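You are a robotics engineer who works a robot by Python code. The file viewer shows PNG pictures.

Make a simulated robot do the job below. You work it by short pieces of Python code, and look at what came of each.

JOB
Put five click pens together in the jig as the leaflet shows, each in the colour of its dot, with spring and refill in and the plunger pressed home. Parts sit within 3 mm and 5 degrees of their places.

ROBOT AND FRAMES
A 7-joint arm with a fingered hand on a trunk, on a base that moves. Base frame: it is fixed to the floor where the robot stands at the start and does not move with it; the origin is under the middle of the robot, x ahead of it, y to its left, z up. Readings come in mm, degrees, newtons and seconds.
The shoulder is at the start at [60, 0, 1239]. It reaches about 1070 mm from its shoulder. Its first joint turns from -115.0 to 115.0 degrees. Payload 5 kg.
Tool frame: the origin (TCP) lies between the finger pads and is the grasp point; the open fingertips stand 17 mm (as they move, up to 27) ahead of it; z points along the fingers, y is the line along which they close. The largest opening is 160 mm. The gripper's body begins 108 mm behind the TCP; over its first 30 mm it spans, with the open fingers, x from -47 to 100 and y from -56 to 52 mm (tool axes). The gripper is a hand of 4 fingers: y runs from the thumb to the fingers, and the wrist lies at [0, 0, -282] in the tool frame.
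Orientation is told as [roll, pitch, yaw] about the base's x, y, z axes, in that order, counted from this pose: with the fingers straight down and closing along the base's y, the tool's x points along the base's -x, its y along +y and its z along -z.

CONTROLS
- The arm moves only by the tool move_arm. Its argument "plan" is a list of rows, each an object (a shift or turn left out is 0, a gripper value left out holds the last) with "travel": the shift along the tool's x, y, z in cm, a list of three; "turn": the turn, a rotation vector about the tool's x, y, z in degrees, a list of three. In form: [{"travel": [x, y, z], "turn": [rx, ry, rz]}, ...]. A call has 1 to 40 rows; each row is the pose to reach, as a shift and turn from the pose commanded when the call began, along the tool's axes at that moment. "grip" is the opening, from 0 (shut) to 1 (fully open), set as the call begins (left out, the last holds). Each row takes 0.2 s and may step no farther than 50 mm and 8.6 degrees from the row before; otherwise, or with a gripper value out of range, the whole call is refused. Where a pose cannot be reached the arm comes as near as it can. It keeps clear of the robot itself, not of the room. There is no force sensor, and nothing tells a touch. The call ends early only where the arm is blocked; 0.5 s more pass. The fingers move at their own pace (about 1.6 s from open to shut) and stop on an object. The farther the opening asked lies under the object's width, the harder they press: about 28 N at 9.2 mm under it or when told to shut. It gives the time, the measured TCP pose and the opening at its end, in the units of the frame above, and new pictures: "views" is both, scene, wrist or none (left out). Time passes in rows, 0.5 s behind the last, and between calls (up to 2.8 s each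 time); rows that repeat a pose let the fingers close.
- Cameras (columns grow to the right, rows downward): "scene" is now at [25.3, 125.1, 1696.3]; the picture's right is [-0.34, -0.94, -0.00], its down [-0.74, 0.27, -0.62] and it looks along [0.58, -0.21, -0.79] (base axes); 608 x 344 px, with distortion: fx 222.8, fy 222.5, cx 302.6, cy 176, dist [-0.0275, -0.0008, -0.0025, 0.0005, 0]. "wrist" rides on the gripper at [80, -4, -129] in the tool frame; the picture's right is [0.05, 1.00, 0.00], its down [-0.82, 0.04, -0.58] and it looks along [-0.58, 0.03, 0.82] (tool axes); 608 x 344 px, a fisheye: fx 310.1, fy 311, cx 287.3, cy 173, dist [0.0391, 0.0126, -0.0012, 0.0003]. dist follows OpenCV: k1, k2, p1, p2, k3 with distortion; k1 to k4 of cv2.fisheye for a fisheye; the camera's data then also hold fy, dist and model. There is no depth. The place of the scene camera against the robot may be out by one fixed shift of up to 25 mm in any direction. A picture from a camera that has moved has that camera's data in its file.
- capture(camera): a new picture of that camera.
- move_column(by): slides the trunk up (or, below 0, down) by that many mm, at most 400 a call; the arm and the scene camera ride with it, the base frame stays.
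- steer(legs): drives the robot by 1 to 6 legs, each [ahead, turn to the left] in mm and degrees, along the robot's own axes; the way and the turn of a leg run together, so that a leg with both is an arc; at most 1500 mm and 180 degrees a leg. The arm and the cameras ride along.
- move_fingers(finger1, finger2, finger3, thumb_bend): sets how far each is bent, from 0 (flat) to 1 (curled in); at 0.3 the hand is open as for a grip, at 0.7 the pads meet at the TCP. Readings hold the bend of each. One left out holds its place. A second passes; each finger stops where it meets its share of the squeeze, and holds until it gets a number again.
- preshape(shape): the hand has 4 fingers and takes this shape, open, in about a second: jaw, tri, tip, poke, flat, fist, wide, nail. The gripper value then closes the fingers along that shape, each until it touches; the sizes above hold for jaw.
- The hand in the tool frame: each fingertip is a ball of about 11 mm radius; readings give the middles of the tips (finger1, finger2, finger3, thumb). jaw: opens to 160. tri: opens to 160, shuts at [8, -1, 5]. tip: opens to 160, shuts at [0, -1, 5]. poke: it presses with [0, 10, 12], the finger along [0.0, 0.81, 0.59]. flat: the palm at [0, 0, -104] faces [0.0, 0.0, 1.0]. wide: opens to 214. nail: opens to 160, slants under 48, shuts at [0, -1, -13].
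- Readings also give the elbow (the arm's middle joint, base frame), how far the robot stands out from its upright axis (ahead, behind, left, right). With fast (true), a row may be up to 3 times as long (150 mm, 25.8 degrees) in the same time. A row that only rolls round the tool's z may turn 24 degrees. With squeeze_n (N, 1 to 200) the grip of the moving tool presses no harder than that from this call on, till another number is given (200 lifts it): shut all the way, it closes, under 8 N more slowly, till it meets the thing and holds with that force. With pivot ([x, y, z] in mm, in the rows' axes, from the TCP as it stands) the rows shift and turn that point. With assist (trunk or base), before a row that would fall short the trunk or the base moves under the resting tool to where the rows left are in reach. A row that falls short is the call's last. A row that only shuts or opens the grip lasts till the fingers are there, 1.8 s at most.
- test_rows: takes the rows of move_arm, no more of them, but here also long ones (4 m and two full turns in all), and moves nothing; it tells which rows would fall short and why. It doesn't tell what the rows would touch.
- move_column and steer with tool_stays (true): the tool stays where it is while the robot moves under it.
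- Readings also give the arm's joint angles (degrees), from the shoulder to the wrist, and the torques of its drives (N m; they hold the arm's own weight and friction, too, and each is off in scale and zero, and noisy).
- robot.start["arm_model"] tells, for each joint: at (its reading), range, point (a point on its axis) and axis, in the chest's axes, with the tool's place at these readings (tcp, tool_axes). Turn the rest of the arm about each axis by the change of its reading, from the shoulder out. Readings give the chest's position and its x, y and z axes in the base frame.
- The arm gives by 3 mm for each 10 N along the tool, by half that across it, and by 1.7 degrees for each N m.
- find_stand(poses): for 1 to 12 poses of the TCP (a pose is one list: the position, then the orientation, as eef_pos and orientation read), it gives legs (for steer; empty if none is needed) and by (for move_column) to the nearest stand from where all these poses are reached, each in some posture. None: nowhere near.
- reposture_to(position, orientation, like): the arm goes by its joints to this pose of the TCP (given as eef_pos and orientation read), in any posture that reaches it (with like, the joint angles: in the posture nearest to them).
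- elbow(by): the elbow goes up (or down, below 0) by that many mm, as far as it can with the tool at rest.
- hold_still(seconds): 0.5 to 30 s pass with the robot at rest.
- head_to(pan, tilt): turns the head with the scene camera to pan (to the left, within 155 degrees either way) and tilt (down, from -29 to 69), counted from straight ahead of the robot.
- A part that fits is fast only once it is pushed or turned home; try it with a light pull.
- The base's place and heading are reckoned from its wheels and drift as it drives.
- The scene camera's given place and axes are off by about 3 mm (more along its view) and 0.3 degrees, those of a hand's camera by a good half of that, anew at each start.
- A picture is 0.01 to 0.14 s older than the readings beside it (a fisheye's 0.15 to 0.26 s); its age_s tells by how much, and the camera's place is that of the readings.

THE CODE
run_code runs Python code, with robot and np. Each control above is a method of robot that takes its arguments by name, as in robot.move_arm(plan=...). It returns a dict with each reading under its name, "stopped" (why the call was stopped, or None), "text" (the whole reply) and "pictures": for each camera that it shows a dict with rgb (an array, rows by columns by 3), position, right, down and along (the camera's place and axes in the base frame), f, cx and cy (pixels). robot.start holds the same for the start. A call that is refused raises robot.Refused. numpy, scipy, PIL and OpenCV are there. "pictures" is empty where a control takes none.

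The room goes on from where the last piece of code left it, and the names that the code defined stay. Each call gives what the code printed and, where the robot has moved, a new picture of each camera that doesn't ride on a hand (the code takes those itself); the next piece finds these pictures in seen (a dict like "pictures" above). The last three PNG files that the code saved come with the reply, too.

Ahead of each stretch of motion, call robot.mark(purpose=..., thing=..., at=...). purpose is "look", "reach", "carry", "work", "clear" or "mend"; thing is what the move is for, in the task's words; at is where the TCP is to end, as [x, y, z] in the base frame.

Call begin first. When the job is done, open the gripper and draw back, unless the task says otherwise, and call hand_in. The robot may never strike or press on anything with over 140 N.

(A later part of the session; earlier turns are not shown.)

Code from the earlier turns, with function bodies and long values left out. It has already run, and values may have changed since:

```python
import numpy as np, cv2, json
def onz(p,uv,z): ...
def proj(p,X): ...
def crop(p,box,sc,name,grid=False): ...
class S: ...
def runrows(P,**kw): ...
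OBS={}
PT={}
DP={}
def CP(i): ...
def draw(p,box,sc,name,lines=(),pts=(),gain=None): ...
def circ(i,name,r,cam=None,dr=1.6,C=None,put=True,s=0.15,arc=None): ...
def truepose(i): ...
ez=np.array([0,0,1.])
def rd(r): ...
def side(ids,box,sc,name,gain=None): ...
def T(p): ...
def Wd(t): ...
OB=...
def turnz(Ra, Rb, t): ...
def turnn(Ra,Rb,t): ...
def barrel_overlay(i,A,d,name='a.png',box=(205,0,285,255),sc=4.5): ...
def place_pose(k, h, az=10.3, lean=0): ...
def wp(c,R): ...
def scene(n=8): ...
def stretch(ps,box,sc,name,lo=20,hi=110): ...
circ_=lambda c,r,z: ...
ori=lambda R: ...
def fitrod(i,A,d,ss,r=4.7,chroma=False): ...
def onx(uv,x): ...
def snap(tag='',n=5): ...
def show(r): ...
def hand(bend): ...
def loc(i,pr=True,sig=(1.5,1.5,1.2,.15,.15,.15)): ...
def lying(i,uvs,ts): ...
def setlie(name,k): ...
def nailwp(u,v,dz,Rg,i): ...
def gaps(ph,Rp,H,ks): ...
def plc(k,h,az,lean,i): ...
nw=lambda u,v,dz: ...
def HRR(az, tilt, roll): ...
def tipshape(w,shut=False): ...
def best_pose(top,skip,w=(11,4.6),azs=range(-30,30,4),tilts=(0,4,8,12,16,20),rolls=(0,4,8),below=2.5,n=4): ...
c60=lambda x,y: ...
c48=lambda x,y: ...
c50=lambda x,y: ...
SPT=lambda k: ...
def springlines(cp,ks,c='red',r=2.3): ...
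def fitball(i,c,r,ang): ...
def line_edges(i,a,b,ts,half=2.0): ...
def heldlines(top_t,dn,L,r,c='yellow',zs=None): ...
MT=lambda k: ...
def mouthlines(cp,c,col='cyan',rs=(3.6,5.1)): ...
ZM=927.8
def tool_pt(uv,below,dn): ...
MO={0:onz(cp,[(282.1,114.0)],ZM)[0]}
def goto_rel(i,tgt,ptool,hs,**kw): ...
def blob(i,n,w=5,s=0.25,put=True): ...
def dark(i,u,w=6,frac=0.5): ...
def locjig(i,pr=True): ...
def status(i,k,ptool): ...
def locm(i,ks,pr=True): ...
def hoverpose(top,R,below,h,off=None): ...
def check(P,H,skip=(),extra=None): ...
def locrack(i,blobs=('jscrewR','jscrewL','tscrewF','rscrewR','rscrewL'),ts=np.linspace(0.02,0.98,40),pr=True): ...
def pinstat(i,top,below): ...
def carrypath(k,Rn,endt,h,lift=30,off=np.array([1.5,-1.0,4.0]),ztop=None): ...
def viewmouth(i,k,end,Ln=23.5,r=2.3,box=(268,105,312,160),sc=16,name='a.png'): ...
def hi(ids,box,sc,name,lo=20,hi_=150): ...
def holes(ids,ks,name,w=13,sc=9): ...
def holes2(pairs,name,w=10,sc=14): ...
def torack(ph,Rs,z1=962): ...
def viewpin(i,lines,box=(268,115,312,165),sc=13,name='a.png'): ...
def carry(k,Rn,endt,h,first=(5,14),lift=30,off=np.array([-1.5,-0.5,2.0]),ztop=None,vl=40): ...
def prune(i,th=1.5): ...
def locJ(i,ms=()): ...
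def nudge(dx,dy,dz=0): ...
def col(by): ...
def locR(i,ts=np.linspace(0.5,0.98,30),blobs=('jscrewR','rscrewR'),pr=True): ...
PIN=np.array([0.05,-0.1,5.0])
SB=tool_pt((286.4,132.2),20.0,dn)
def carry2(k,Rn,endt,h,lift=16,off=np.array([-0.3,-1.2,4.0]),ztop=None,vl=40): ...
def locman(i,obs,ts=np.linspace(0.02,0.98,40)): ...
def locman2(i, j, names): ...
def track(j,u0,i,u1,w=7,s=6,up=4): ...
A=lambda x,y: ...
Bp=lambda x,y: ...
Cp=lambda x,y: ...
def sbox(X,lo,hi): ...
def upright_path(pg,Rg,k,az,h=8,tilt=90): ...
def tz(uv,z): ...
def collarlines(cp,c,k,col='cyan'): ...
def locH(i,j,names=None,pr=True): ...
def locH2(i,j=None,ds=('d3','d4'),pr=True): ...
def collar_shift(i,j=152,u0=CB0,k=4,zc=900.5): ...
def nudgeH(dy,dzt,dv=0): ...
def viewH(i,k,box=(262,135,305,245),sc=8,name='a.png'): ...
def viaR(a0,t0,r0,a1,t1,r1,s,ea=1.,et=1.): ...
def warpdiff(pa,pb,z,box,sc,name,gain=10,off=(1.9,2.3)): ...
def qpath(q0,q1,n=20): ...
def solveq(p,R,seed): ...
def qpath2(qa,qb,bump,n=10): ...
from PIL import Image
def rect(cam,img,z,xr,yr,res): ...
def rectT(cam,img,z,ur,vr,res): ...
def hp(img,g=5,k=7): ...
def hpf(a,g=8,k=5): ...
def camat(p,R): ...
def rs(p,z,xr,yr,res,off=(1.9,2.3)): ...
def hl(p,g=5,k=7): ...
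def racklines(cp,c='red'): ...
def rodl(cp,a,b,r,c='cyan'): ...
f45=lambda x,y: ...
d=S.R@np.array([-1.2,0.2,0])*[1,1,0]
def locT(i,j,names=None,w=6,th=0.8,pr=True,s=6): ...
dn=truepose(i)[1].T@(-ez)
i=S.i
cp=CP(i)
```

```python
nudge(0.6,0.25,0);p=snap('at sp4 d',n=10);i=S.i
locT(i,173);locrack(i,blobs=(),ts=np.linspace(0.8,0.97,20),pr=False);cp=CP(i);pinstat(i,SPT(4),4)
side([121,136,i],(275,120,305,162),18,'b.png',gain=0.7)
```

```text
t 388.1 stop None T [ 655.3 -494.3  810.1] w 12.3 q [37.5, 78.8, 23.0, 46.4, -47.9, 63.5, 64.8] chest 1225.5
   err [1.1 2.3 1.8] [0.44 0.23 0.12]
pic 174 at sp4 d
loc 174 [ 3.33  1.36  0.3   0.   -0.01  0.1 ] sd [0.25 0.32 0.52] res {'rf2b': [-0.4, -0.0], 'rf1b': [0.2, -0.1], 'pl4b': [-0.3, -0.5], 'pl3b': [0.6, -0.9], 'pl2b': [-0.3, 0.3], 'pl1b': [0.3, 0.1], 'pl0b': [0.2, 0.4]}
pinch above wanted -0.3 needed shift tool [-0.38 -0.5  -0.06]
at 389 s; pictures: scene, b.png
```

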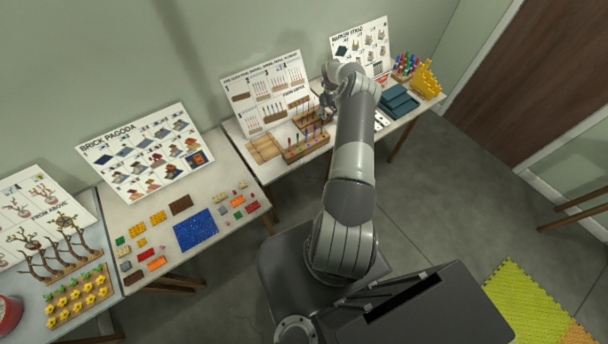

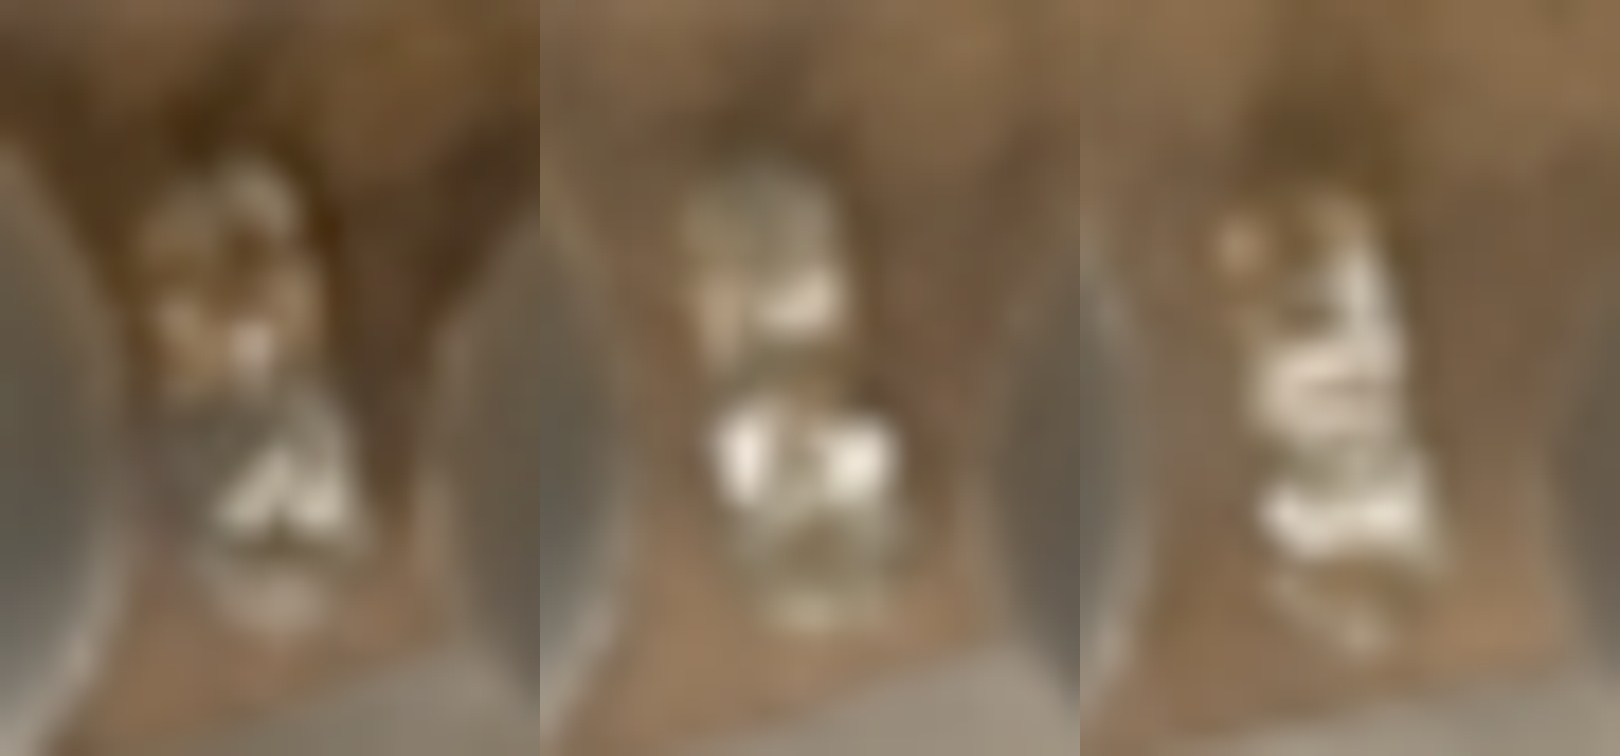

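```python
rd(runrows([(S.p,S.R)],grip=2.5/160,squeeze_n=4));S.last=robot.hold_still(seconds=0.6);print(S.last['fingertips']);p=snap('sp4 shut',n=10);i=S.i;DP[i]=DP[i-1].copy()
side([122,137,i],(275,120,305,165),18,'b.png',gain=0.6)
```

```text
t 389.9 stop None T [ 655.3 -494.7  810.5] w 1.9 q [37.5, 78.8, 23.0, 46.4, -47.9, 63.5, 64.8] chest 1225.5
   err [1.2 1.9 2.2] [0.42 0.03 0.02]
t 389.9 stop None T [ 655.3 -494.7  810.5] w 1.9 q [37.5, 78.8, 23.0, 46.4, -47.9, 63.5, 64.8] chest 1225.5
   err [1.2 1.9 2.2] [0.42 0.03 0.02]
   tips [[29.8, 114.2, -5.8], [-0.1, 10.4, 5.8], [-30.5, 115.6, -6.7], [-0.3, -13.3, 4.1]] [0.11, 0.7, 0.09, 0.69] tq [0.38, -33.47, 3.29, -9.0, -0.19, -0.34, 0.15]
[[30.4, 105.7, -0.9], [-0.1, 10.4, 5.8], [-30.3, 110.7, -3.8], [-0.3, -13.3, 4.1]]
pic 175 sp4 shut
at 390 s; pictures: scene, b.png
```

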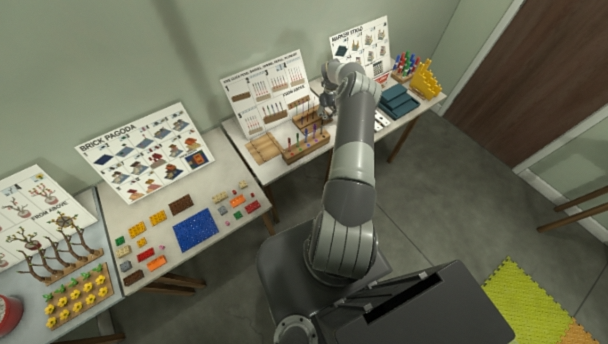

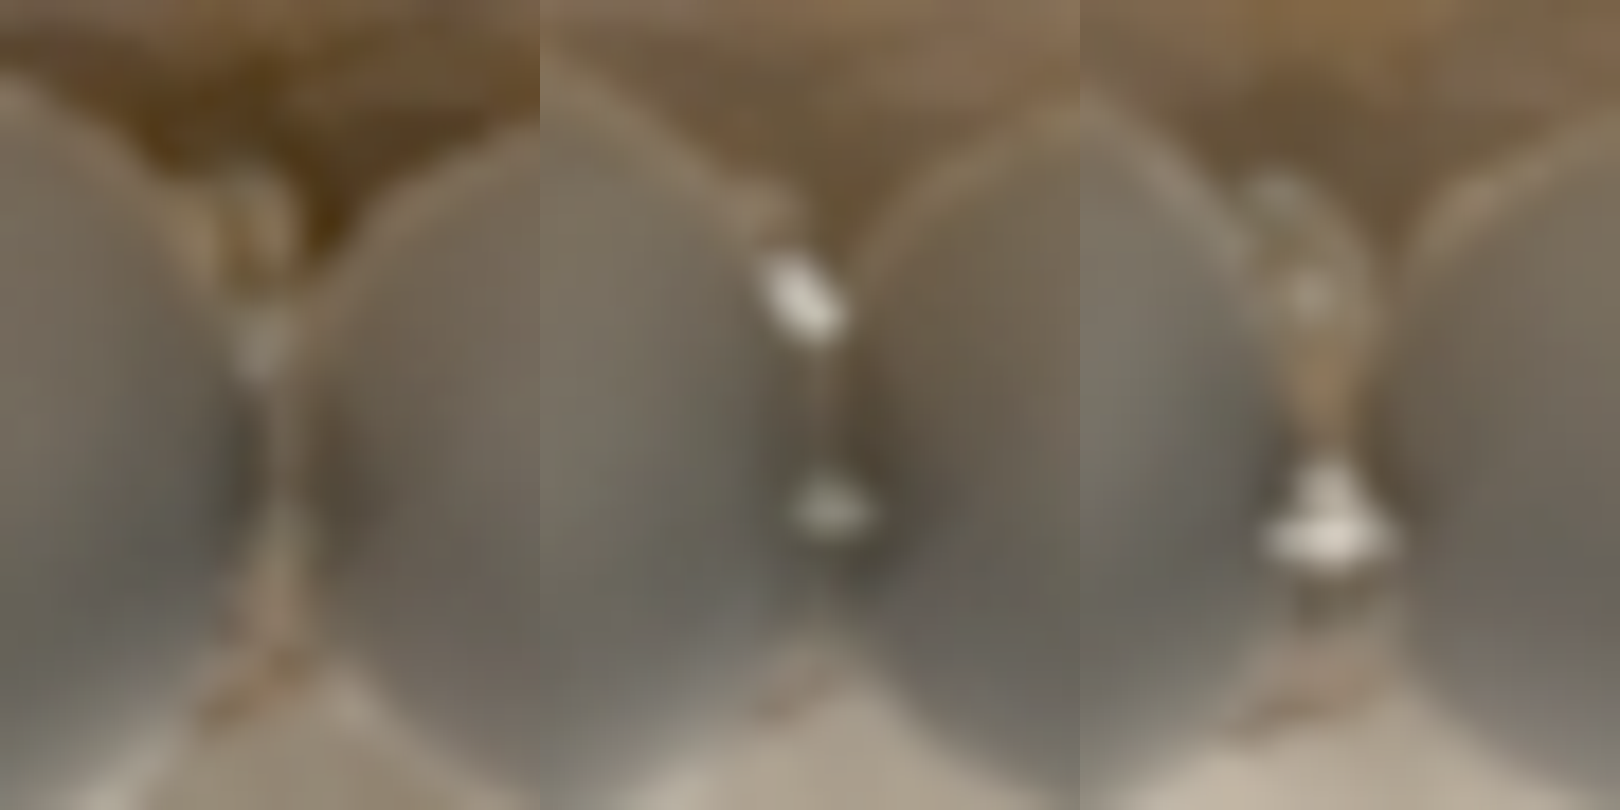

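```python
OB.pop('sp4',None)
Rn=S.R.copy()
robot.mark(purpose='carry',thing='spring',at=[float(x) for x in MO[1]-ez*8-Rn@SB])
col(13)
P,pe=carry2(1,Rn,SB,8,off=np.array([0.5,0,3.5]))
check(P,tipshape(2,True));print([T(x[0]).round().tolist() for x in P])
for j in (106,108,123,138): print(j,T(truepose(j)[0]-S.pics[j]['cmd'][0]).round(1),(truepose(j)[0]-S.pics[j]['cmd'][0]).round(1))
p=snap('lifted',n=6);side([175,S.i],(275,120,305,165),18,'b.png',gain=0.6)
```

```text
t 391.4 stop None T [ 655.3 -494.8  822.8] w 1.5 q [38.2, 79.0, 24.6, 46.3, -50.0, 64.0, 65.3] chest 1237.7
   err [1.2 1.8 1.5] [0.42 0.03 0.02]
q range [ 35.  39.  25.  48. -50.  45.  65.] [ 40.  76.  29. 107. -47.  66. 102.] max step [1.2 5.6 0.7 8.3 0.6 3.6 5.3]
11 rows; nearest: [(14.9, 'pl3', 'thmid', 0), (16.9, 'bar1', 'thtip', 10), (20.6, 'pl2', 'thprox', 0), (23.0, 'rack2', 'thtip', 0)]
every row is in reach
[[654.0, -496.0, 847.0], [653.0, -485.0, 884.0], [651.0, -465.0, 918.0], [645.0, -436.0, 943.0], [633.0, -402.0, 960.0], [620.0, -366.0, 971.0], [606.0, -330.0, 974.0], [590.0, -293.0, 973.0], [577.0, -263.0, 971.0], [570.0, -244.0, 967.0], [567.0, -236.0, 957.0]]
106 [-3.1  0.2 -0. ] [-3.1 -0.4 -0. ]
108 [-2.  -0.3  1.9] [-1.9 -0.6  1.9]
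123 [ 0.4 -1.5  4.4] [ 0.7 -1.3  4.4]
138 [-0.6  0.5  3.8] [-0.6  0.4  3.8]
pic 176 lifted
at 391 s; pictures: scene, b.png
```

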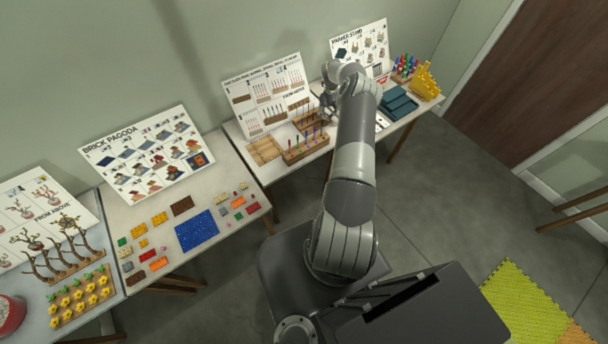

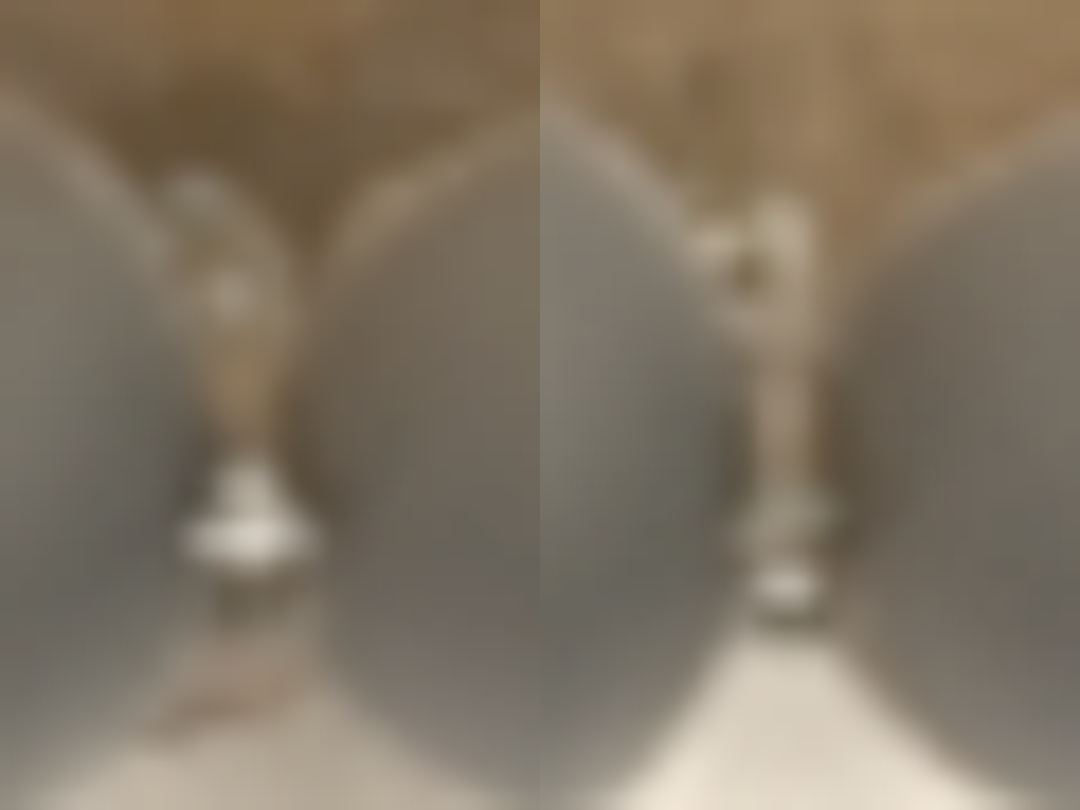

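```python
P,pe=carry2(1,Rn,SB,8,off=np.array([-1.3,-0.3,2.3]),vl=36)
rd(runrows(P));S.last=robot.hold_still(seconds=0.5);p=snap('spring over green b',n=10);i=S.i
DP[i]=DP[108].copy();locJ(i);status(i,1,SB);cp=CP(i)
L=[]
for k in range(5): L+=mouthlines(cp,MO[k],rs=(3.4,4.8))
draw(p,(0,0,608,344),2.8,'b.png',lines=L,pts=[(proj(cp,PT[n]),'cyan') for n in ('d0','d1','d2','d3','d4','jscrewL','jscrewR','tscrewF')])
viewmouth(i,1,SB)
```

```text
t 394.3 stop None T [ 568.9 -234.6  961.7] w 1.2 q [34.2, 39.1, 27.9, 106.8, -46.6, 44.8, 101.7] chest 1238.0
   err [-0.2  1.5  3.2] [0.32 0.05 0.01]
t 394.3 stop None T [ 568.9 -234.6  961.7] w 1.2 q [34.2, 39.1, 27.9, 106.8, -46.6, 44.8, 101.7] chest 1238.0
   err [-0.2  1.5  3.2] [0.32 0.05 0.01]
   tips [[30.9, 105.0, -0.8], [0.2, 8.6, 5.0], [-29.7, 105.3, -1.3], [0.2, -12.8, 3.6]] [0.18, 0.71, 0.18, 0.69] tq [0.93, -21.87, 5.05, -8.45, -0.09, -0.13, 0.15]
pic 177 spring over green b
loc 177 [ 1.01  0.23  1.97  0.02  0.   -0.04] sd [0.37 0.35 0.28] res {'jscrewL': [-0.1, -0.2], 'jscrewR': [0.1, 0.3], 'tscrewF': [-0.1, 0.2], 'd2': [-0.1, -0.1], 'd3': [0.2, -0.0], 'd4': [-0.0, -0.1]}
end above mouth 11.6 needed shift tool [-3.    1.63 -0.09]
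at 395 s; pictures: scene, b.png, a.png
```

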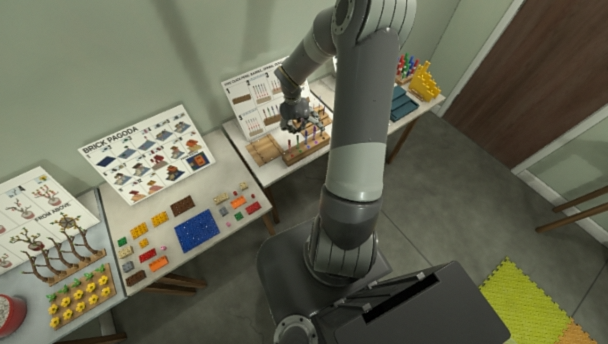

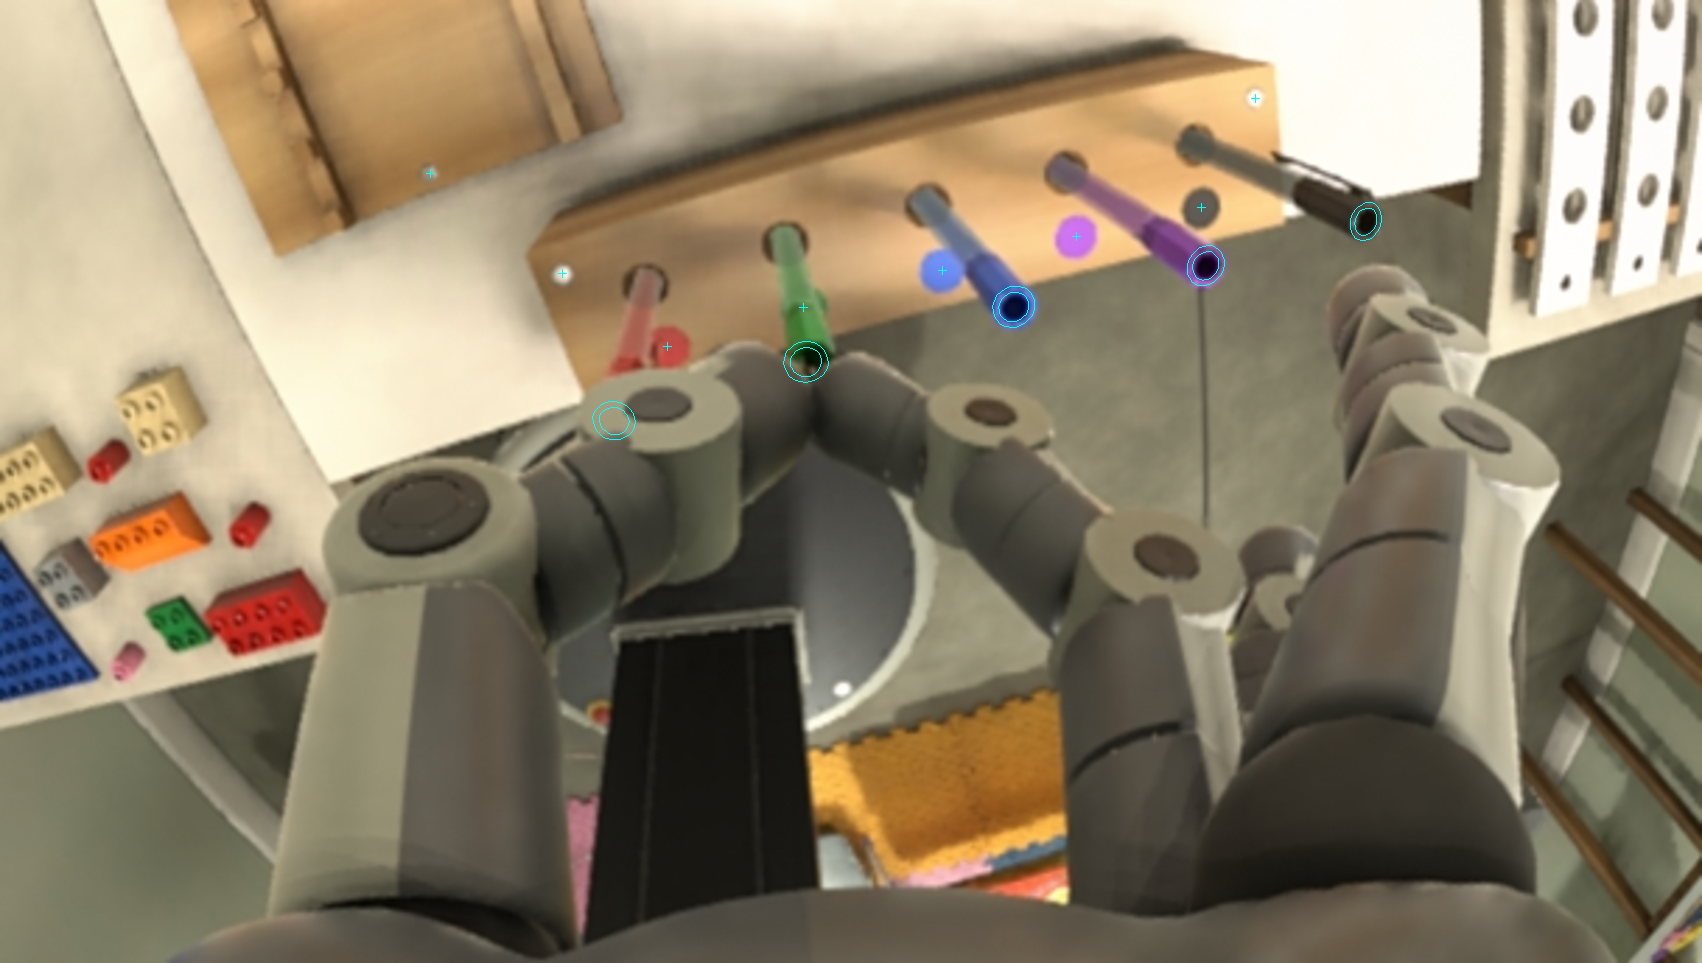

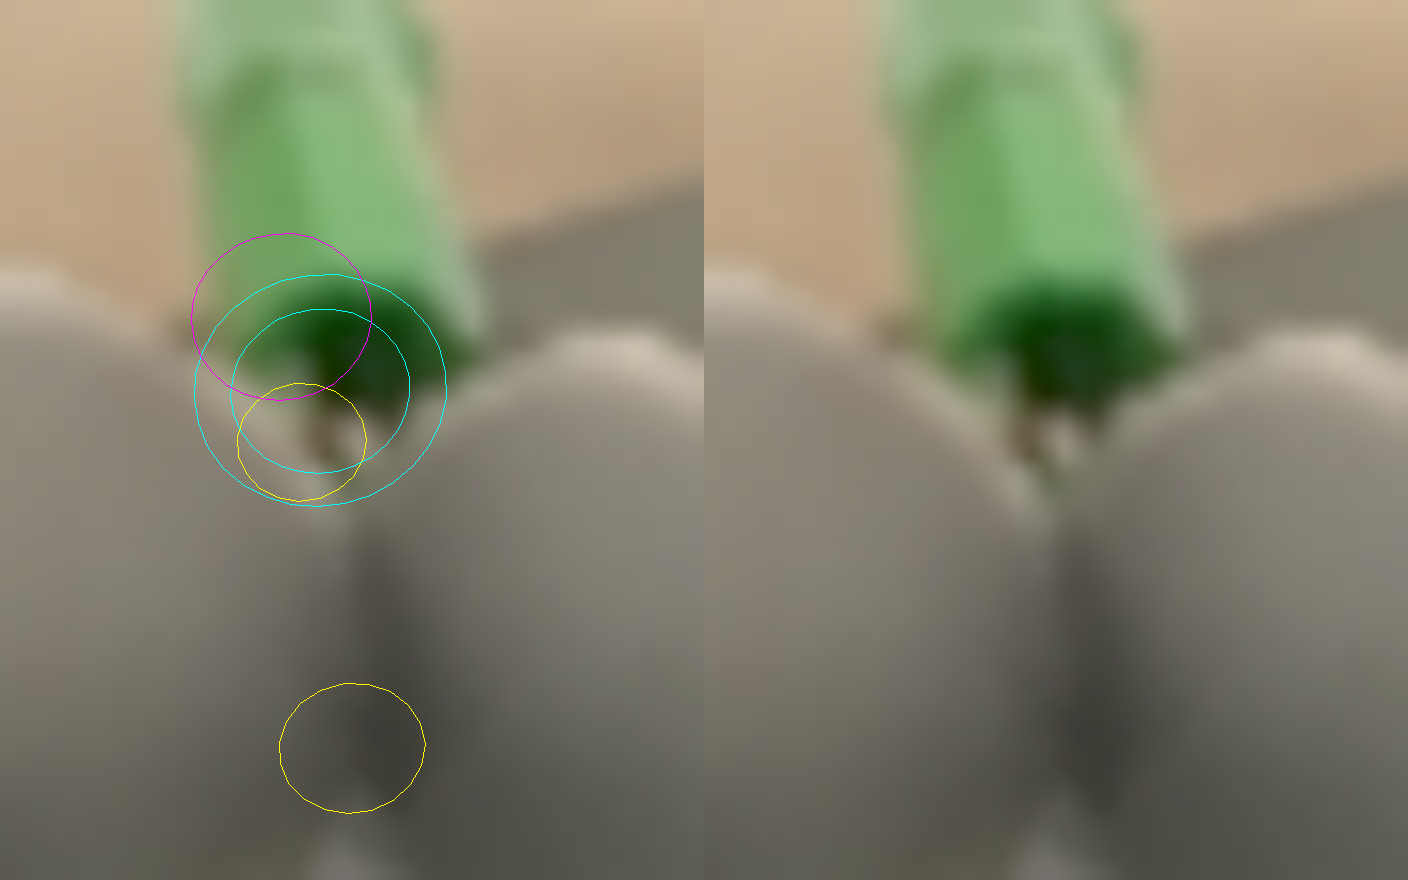

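```python
side([123,125,138,176,177],(277,120,299,145),16,'b.png',gain=0.6)
for j in (123,125,138,176,177): print(j,S.pics[j]['tips'][1],S.pics[j]['tips'][3])
f16=lambda x,y,b=(268,105):((x+.5)/16-.5+b[0],(y+.5)/16-.5+b[1])
print(T(onz(cp,[f16(362,368)],ZM)[0]),T(MO[1]))
# mouths in 167
c7=CP(167)
for n in ('d1','d2'):
    print(n,circ(167,n,7.3,dr=2.2,put=False))
for k,u0 in ((1,(188,217)),(2,(242,204)),(3,(301.5,192.5)),(4,(359,177))):
    u,r=dark(167,u0,w=5.2);print(k,u,r,T(onz(c7,[u],ZM)[0]),T(MO[k]))
for k in (2,3,4):
    u,r=dark(177,proj(cp,MO[k])[0],w=6);print(k,u,r,T(onz(cp,[u],ZM)[0]))
p2=snap('spring over green b avg',n=30);DP[S.i]=DP[177].copy()
for k_,v_ in list(OBS.items()):
    if k_[0]==177: OBS[(S.i,k_[1])]=v_
draw(p2,(277,116,303,142),36,'a.png',gain=0.5,lines=heldlines(SB-dn*23.5,dn,23.5,2.3))
```

```text
123 [0.0, 11.1, 7.0] [-0.1, -11.5, 4.2]
125 [0.0, 11.1, 7.0] [-0.1, -11.5, 4.2]
138 [-0.1, 8.6, 6.1] [0.8, -10.8, 3.4]
176 [-0.1, 10.4, 5.8] [-0.3, -13.3, 4.1]
177 [0.4, 8.9, 5.9] [-0.6, -12.0, 2.6]
[ 567.84 -237.81  927.8 ] [ 567.35 -236.05  927.8 ]
d1 (array([ 578.84, -137.53,  837.04]), np.float64(7.15), 32)
d2 (array([ 587.09, -181.88,  837.01]), np.float64(7.25), 30)
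1 [187.66 216.39] 3.0365929777507312 [ 566.43 -240.35  927.8 ] [ 567.35 -236.05  927.8 ]
2 [241.92 204.6 ] 3.1618557830030958 [ 566.9  -284.65  927.8 ] [ 567.27 -282.99  927.8 ]
3 [301.91 192.79] 3.2395140379073557 [ 565.91 -330.22  927.8 ] [ 565.75 -329.52  927.8 ]
4 [359.54 177.3 ] 3.5815795912363377 [ 568.15 -374.43  927.8 ] [ 567.55 -374.6   927.8 ]
2 [362.  109.4] 4.460844462307117 [ 567.18 -283.1   927.8 ]
3 [430.59  94.61] 4.091348610394614 [ 565.74 -329.69  927.8 ]
4 [487.95  78.76] 4.074577487062326 [ 567.57 -374.96  927.8 ]
pic 178 spring over green b avg
at 395 s; pictures: b.png, a.png
```

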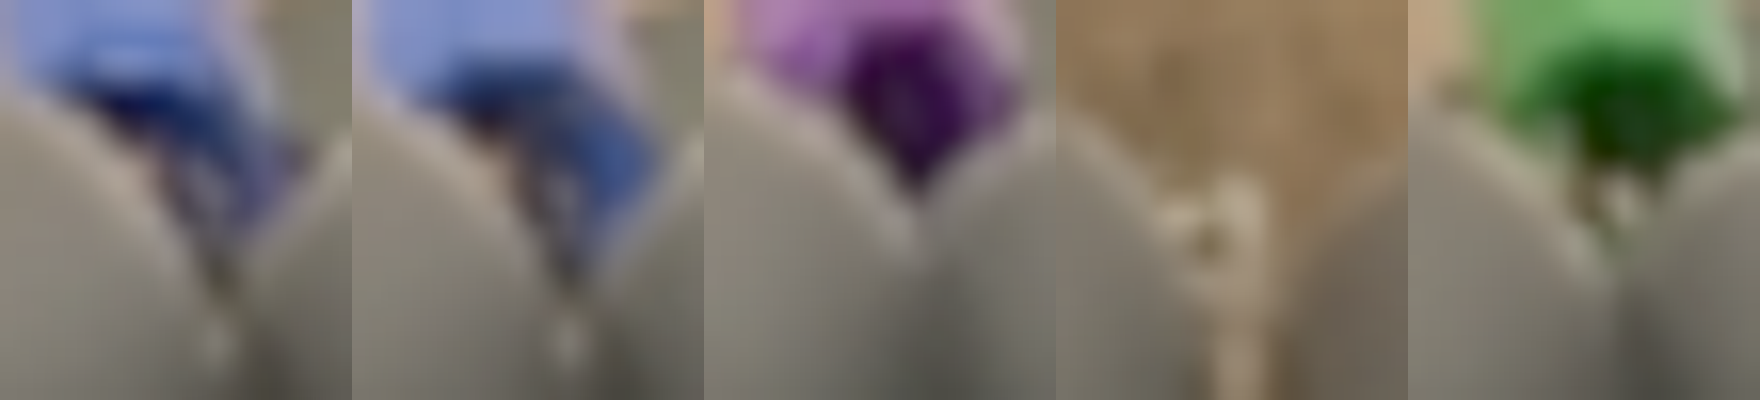

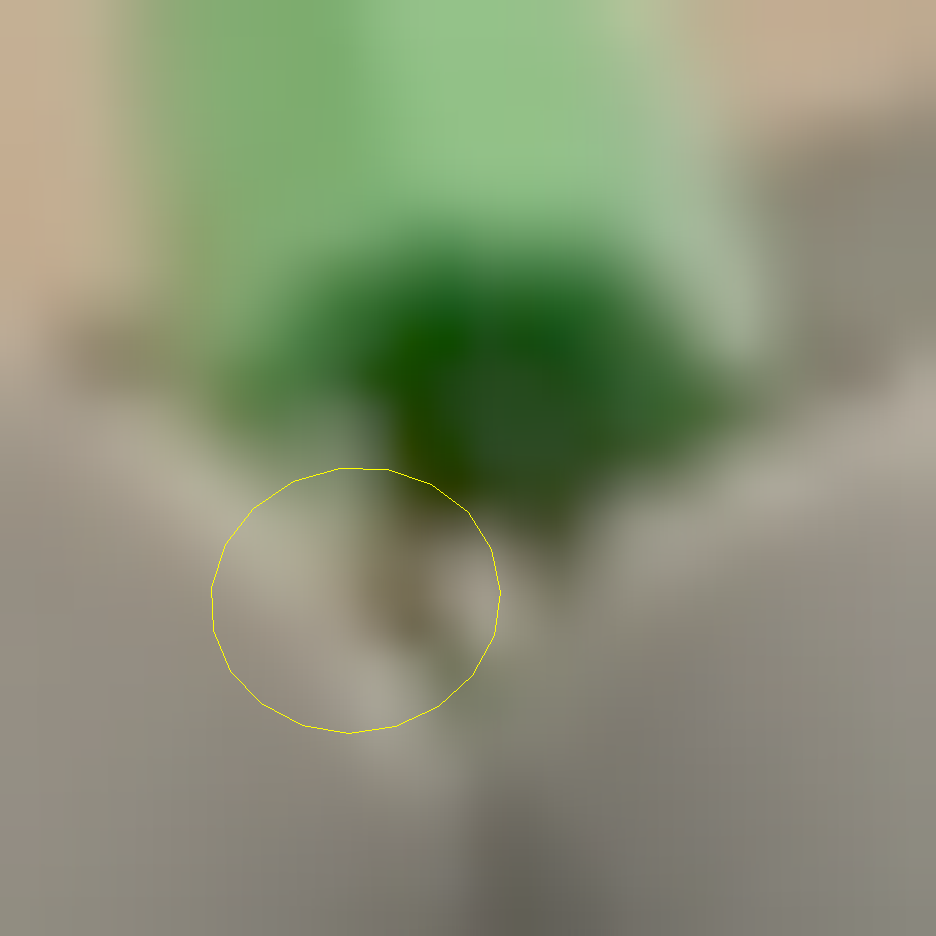

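```python
for k in (2,3,4):
    u,r=dark(178,proj(cp,MO[k])[0],w=6);MO[k]=onz(cp,[u],ZM)[0];PT['m%d'%k]=MO[k].copy()
locm(167,(2,3,4));c7=CP(167);u,r=dark(167,(188,217),w=5.2);m=onz(c7,[u],ZM)[0];print(T(m))
MO[1]=m.copy();PT['m1']=m.copy()
SB2=SB+np.array([0.6,0.45,0]);status(178,1,SB2)
viewmouth(178,1,SB2,box=(274,112,306,145),sc=26)
```

```text
loc 167 [-0.02  0.03 -1.3  -0.28  0.26  0.69] sd [0.54 0.32 0.48] res {'jscrewR': [-0.2, -0.3], 'tscrewB': [0.3, 0.3], 'm2': [-1.0, -0.2], 'm3': [0.0, 0.0], 'm4': [1.0, 0.2]}
[ 566.45 -239.24  927.8 ]
end above mouth 11.6 needed shift tool [-3.47  4.49  0.07]
at 395 s; pictures: a.png
```

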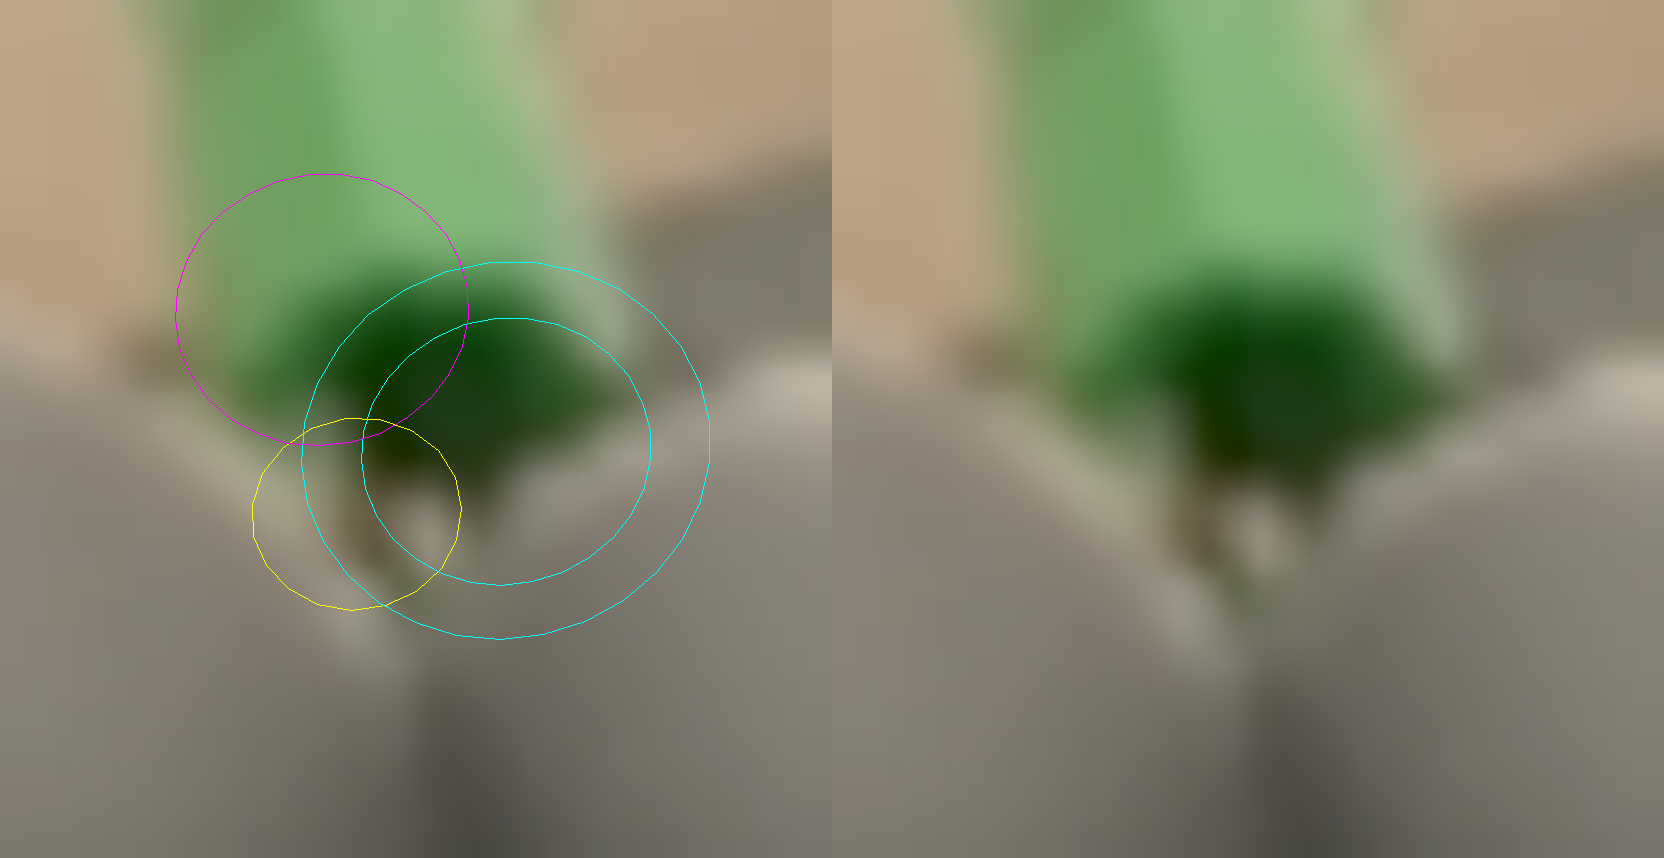

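```python
OBS.pop((167,'tscrewB'),None)
DP[167]=np.array([1,0.3,1.8,0,0,0.])
loc(167,False)
for n in ('rscrewL','rscrewR'): print(n,blob(167,n,w=4,s=0.3))
loc(167,False)
for n in ('d0','d1','d2'):
    C,rr,k=circ(167,n,7.3,dr=2.2,put=False);print(n,T(C),rr,k);u=proj(CP(167),C)[0];OBS[(167,n)]=(u[0],u[1],0.3)
loc(167)
c7=CP(167);u,r=dark(167,(188,217),w=5.2);m=onz(c7,[u],ZM)[0];print(T(m),T(onz(cp,[(289.85,129.0)],ZM)[0]))
MO[1]=m.copy();PT['m1']=m.copy();status(178,1,SB2)
viewmouth(178,1,SB2,box=(274,112,306,145),sc=26)
```

```text
rscrewL (array([276.13,  53.64]), np.float64(173.0))
rscrewR (array([427.04,  27.19]), np.float64(121.0))
d0 [ 546.31 -190.42  836.95] 7.32 45
d1 [ 546.39 -236.52  837.04] 7.24 34
d2 [ 546.12 -282.29  837.01] 7.32 31
loc 167 [ 1.52 -0.8   1.57  0.14  0.01 -0.03] sd [0.32 0.22 0.31] res {'jscrewR': [-0.2, 0.2], 'm2': [0.0, 0.0], 'm3': [0.1, -0.0], 'm4': [0.3, -0.1], 'rscrewL': [-0.2, -0.0], 'rscrewR': [0.2, -0.0], 'd0': [-0.1, -0.1], 'd1': [-0.2, 0.1], 'd2': [0.1, -0.1]}
[ 567.17 -237.74  927.8 ] [ 566.95 -237.39  927.8 ]
end above mouth 11.6 needed shift tool [-3.25  2.84 -0.03]
at 395 s; pictures: a.png
```

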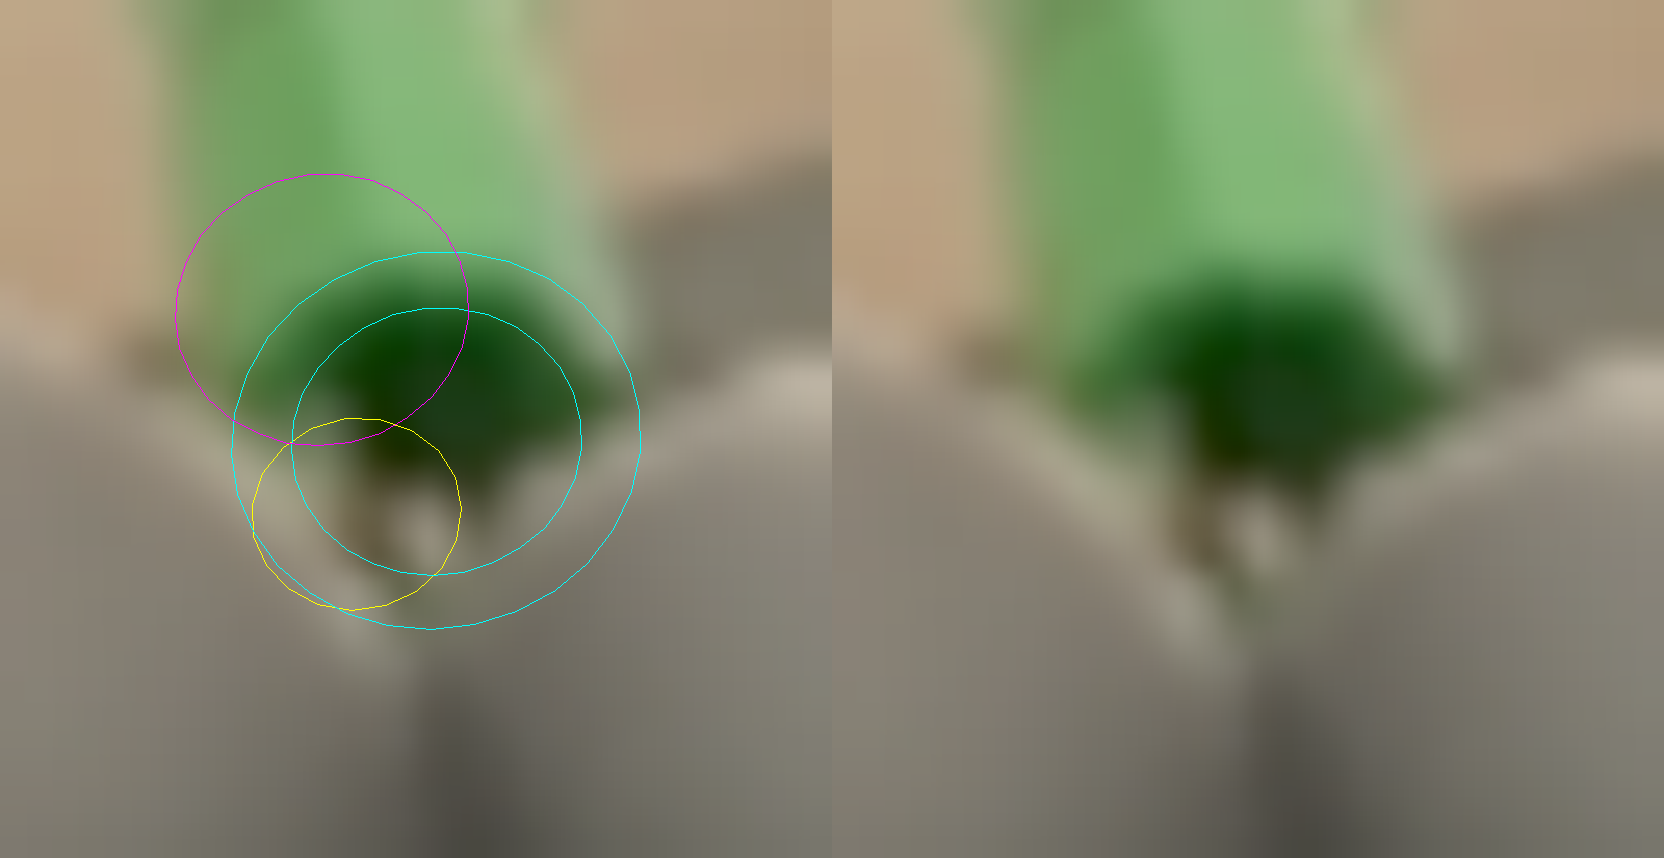

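```python
MO[1]=Wd([567.1,-237.6,ZM]);PT['m1']=MO[1].copy()
nudge(-3.3,2.7,-7);p=snap('spring over green c',n=16);i=S.i;locJ(i,(2,3,4));status(i,1,SB2);print(S.last['fingertips'])
viewmouth(i,1,SB2,box=(274,112,306,145),sc=26)
```

```text
t 395.4 stop None T [ 566.1 -236.2  954.5] w 1.5 q [34.2, 39.5, 27.4, 107.3, -46.8, 43.7, 102.3] chest 1238.0
   err [0.9 1.7 3. ] [0.43 0.13 0.02]
pic 179 spring over green c
loc 179 [ 2.19 -0.83  0.74  0.13  0.01  0.04] sd [0.18 0.2  0.22] res {'jscrewL': [-0.2, -0.1], 'jscrewR': [0.1, 0.3], 'tscrewF': [-0.0, 0.3], 'd2': [0.1, -0.2], 'd3': [0.1, -0.0], 'd4': [-0.2, -0.2], 'm2': [0.1, -0.0], 'm3': [0.0, 0.0], 'm4': [-0.0, 0.0]}
end above mouth 4.5 needed shift tool [-0.17  1.03  0.06]
[[30.9, 105.0, -0.8], [0.4, 8.9, 5.9], [-29.7, 105.3, -1.3], [-0.6, -12.0, 2.6]]
at 396 s; pictures: scene, a.png
```

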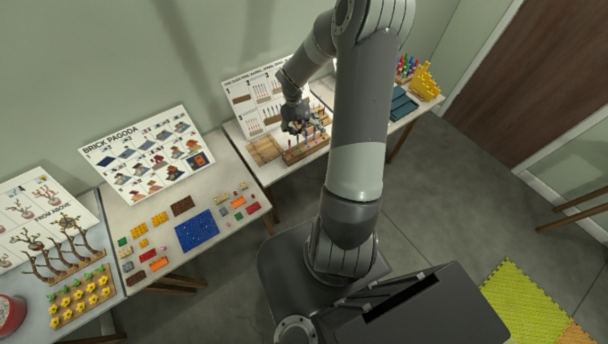

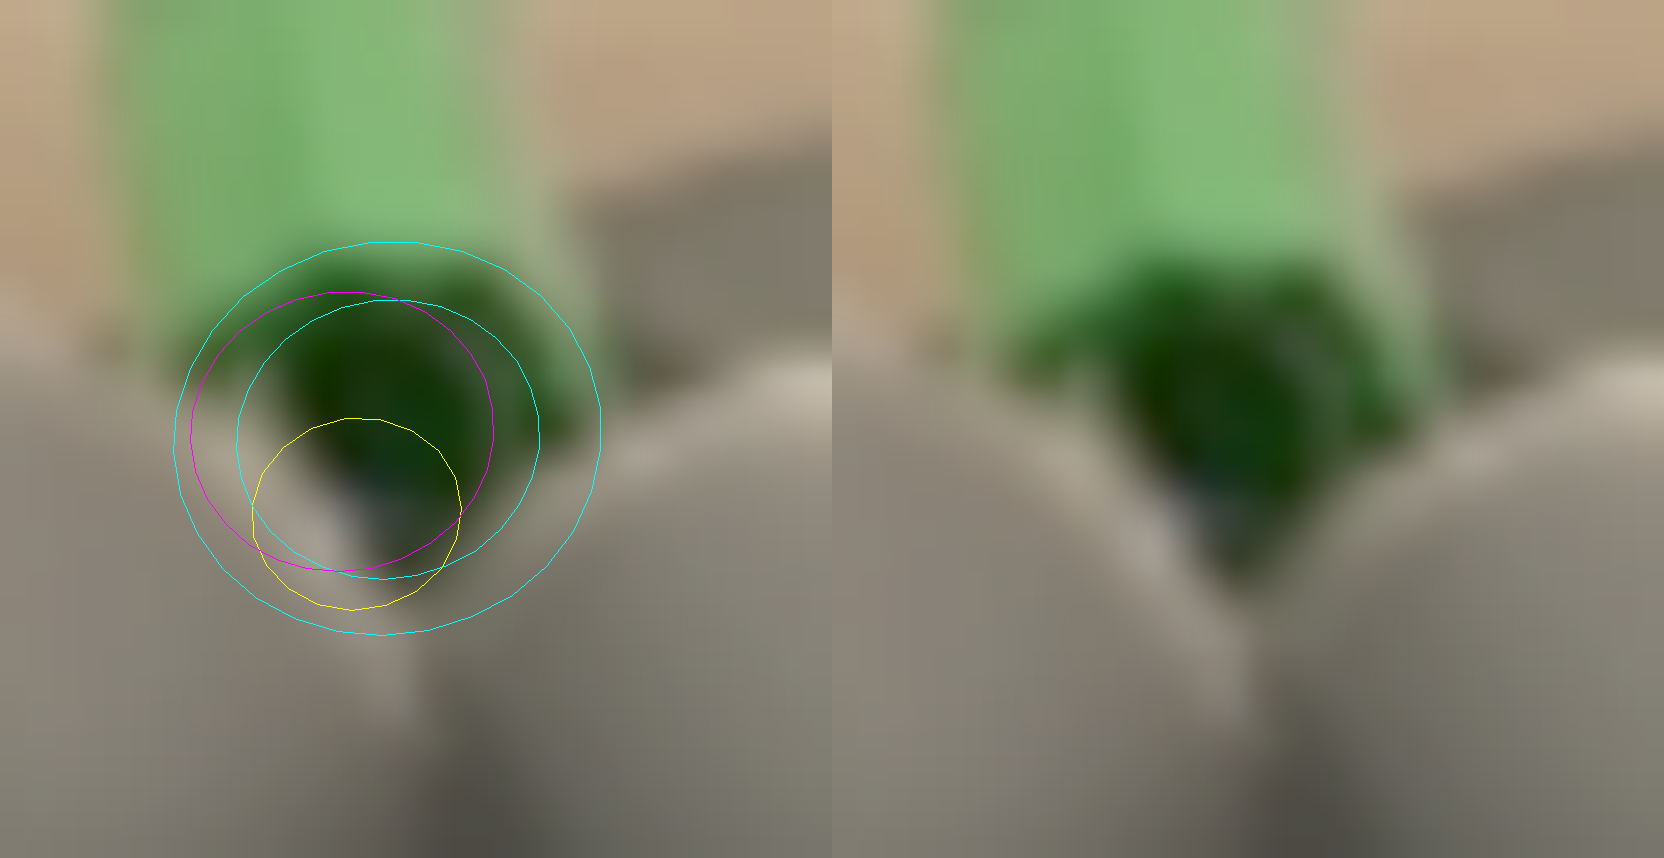

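```python
def chan(ids,box,sc,name,fn):
    ims=[crop(np.clip(fn(S.pics[j]['rgb'].astype(float)),0,255).astype(np.uint8),box,sc,name).convert('RGB') for j in ids]
    o=Image.new('RGB',(sum(m.width for m in ims),ims[0].height));x=0
    for m in ims:o.paste(m,(x,0));x+=m.width
    o.save(name)
chan([176,178,179],(277,120,299,145),25,'a.png',lambda a:255*(a[...,2]/90.)**0.5)
a=S.pics[179]['rgb'][124:140,281:296]
for c in range(3): print(a[...,c])
```

```text
[[ 56  38  25  16  11   8   7  10  13  15  19  20  24  46  74]
 [ 42  26  28  19   8   4   4   5   6  10  20  23  20  27  55]
 [ 49  41  50  33  10   3   4   5   4   4  10  21  24  20  43]
 [ 84  74  72  46  16   4   5   5   3   3   5  15  21  14  28]
 [110 108 100  69  32   9   4   5   4   3   4  13  21  16  24]
 [115 126 124  96  56  21   5   4   3   3   5  15  26  36  53]
 [105 117 126 113  82  46  19   8   6   5   6  20  42  69  91]
 [ 96 104 114 116 106  83  48  23  16  12  16  35  63  85  97]
 [ 92  94 100 110 118 112  70  32  19  19  30  52  75  87  88]
 [ 89  89  92 100 115 119  82  42  22  28  45  62  75  79  77]
 [ 88  86  87  91 102 110  98  69  43  44  56  66  72  72  71]
 [ 87  85  85  86  91 100 105  93  73  62  64  68  68  67  68]
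 [ 86  84  83  83  86  91 101 101  90  71  67  66  64  64  66]
 [ 86  84  82  81  81  83  88  94  87  66  60  62  61  62  64]
 [ 85  82  80  79  78  77  80  88  84  62  53  54  58  60  63]
 [ 83  82  79  77  75  74  73  77  75  59  49  48  53  57  60]]
[[ 89  74  61  48  37  29  25  27  29  31  35  38  45  69  97]
 [ 64  52  53  42  27  20  18  18  19  23  33  39  40  52  82]
 [ 59  55  65  47  23  15  16  18  17  18  25  37  44  46  71]
 [ 84  78  78  54  25  13  16  19  18  18  20  32  41  37  50]
 [103 103  99  71  37  16  15  18  19  19  20  30  37  31  37]
 [105 117 117  93  56  24  13  16  18  19  20  28  38  45  56]
 [ 95 106 116 105  78  45  23  17  18  18  18  29  48  71  89]
 [ 86  93 103 106  98  79  49  29  25  22  24  41  64  83  92]
 [ 84  85  91 100 109 106  68  35  26  26  35  53  74  83  83]
 [ 82  81  83  91 106 112  79  42  25  32  47  62  72  74  72]
 [ 81  80  80  83  93 101  92  65  42  45  56  65  69  68  67]
 [ 81  79  78  79  83  91  97  86  68  60  63  65  65  63  64]
 [ 80  79  77  77  78  83  92  93  84  67  64  64  61  60  63]
 [ 80  78  76  75  74  76  80  86  81  61  57  58  58  59  61]
 [ 79  77  75  73  72  71  73  81  78  57  50  52  55  58  60]
 [ 78  76  73  71  70  68  67  71  70  55  46  46  51  55  58]]
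[[40 27 19 12  8  4  3  5  7  9 13 13 14 33 57]
 [25 14 19 13  4  0  1  1  1  5 15 18 13 18 44]
 [28 24 36 23  4  0  1  2  1  1  7 16 18 15 35]
 [59 52 52 31  7  0  2  3  2  1  2 11 16  9 20]
 [81 79 75 49 19  2  1  3  3  2  2  9 14  8 13]
 [86 95 95 72 40 12  2  4  3  2  1  8 17 24 37]
 [78 88 96 86 63 35 17 10  7  3  1 11 29 52 71]
 [72 78 86 90 85 71 45 25 16  9  9 24 47 66 76]
 [71 71 76 85 96 96 62 29 17 14 21 38 58 68 68]
 [70 69 70 77 92 99 68 32 14 19 33 48 59 61 60]
 [70 68 68 70 79 88 78 53 30 32 43 52 57 56 56]
 [70 68 66 67 71 78 84 73 55 47 50 54 54 53 54]
 [70 67 66 65 67 71 80 80 71 55 52 53 51 51 53]
 [69 68 65 64 64 65 69 74 69 50 47 49 49 50 52]
 [68 66 64 63 62 61 62 69 67 47 41 43 47 49 51]
 [68 66 64 62 60 58 57 61 61 46 38 38 43 47 49]]
at 396 s; pictures: a.png
```

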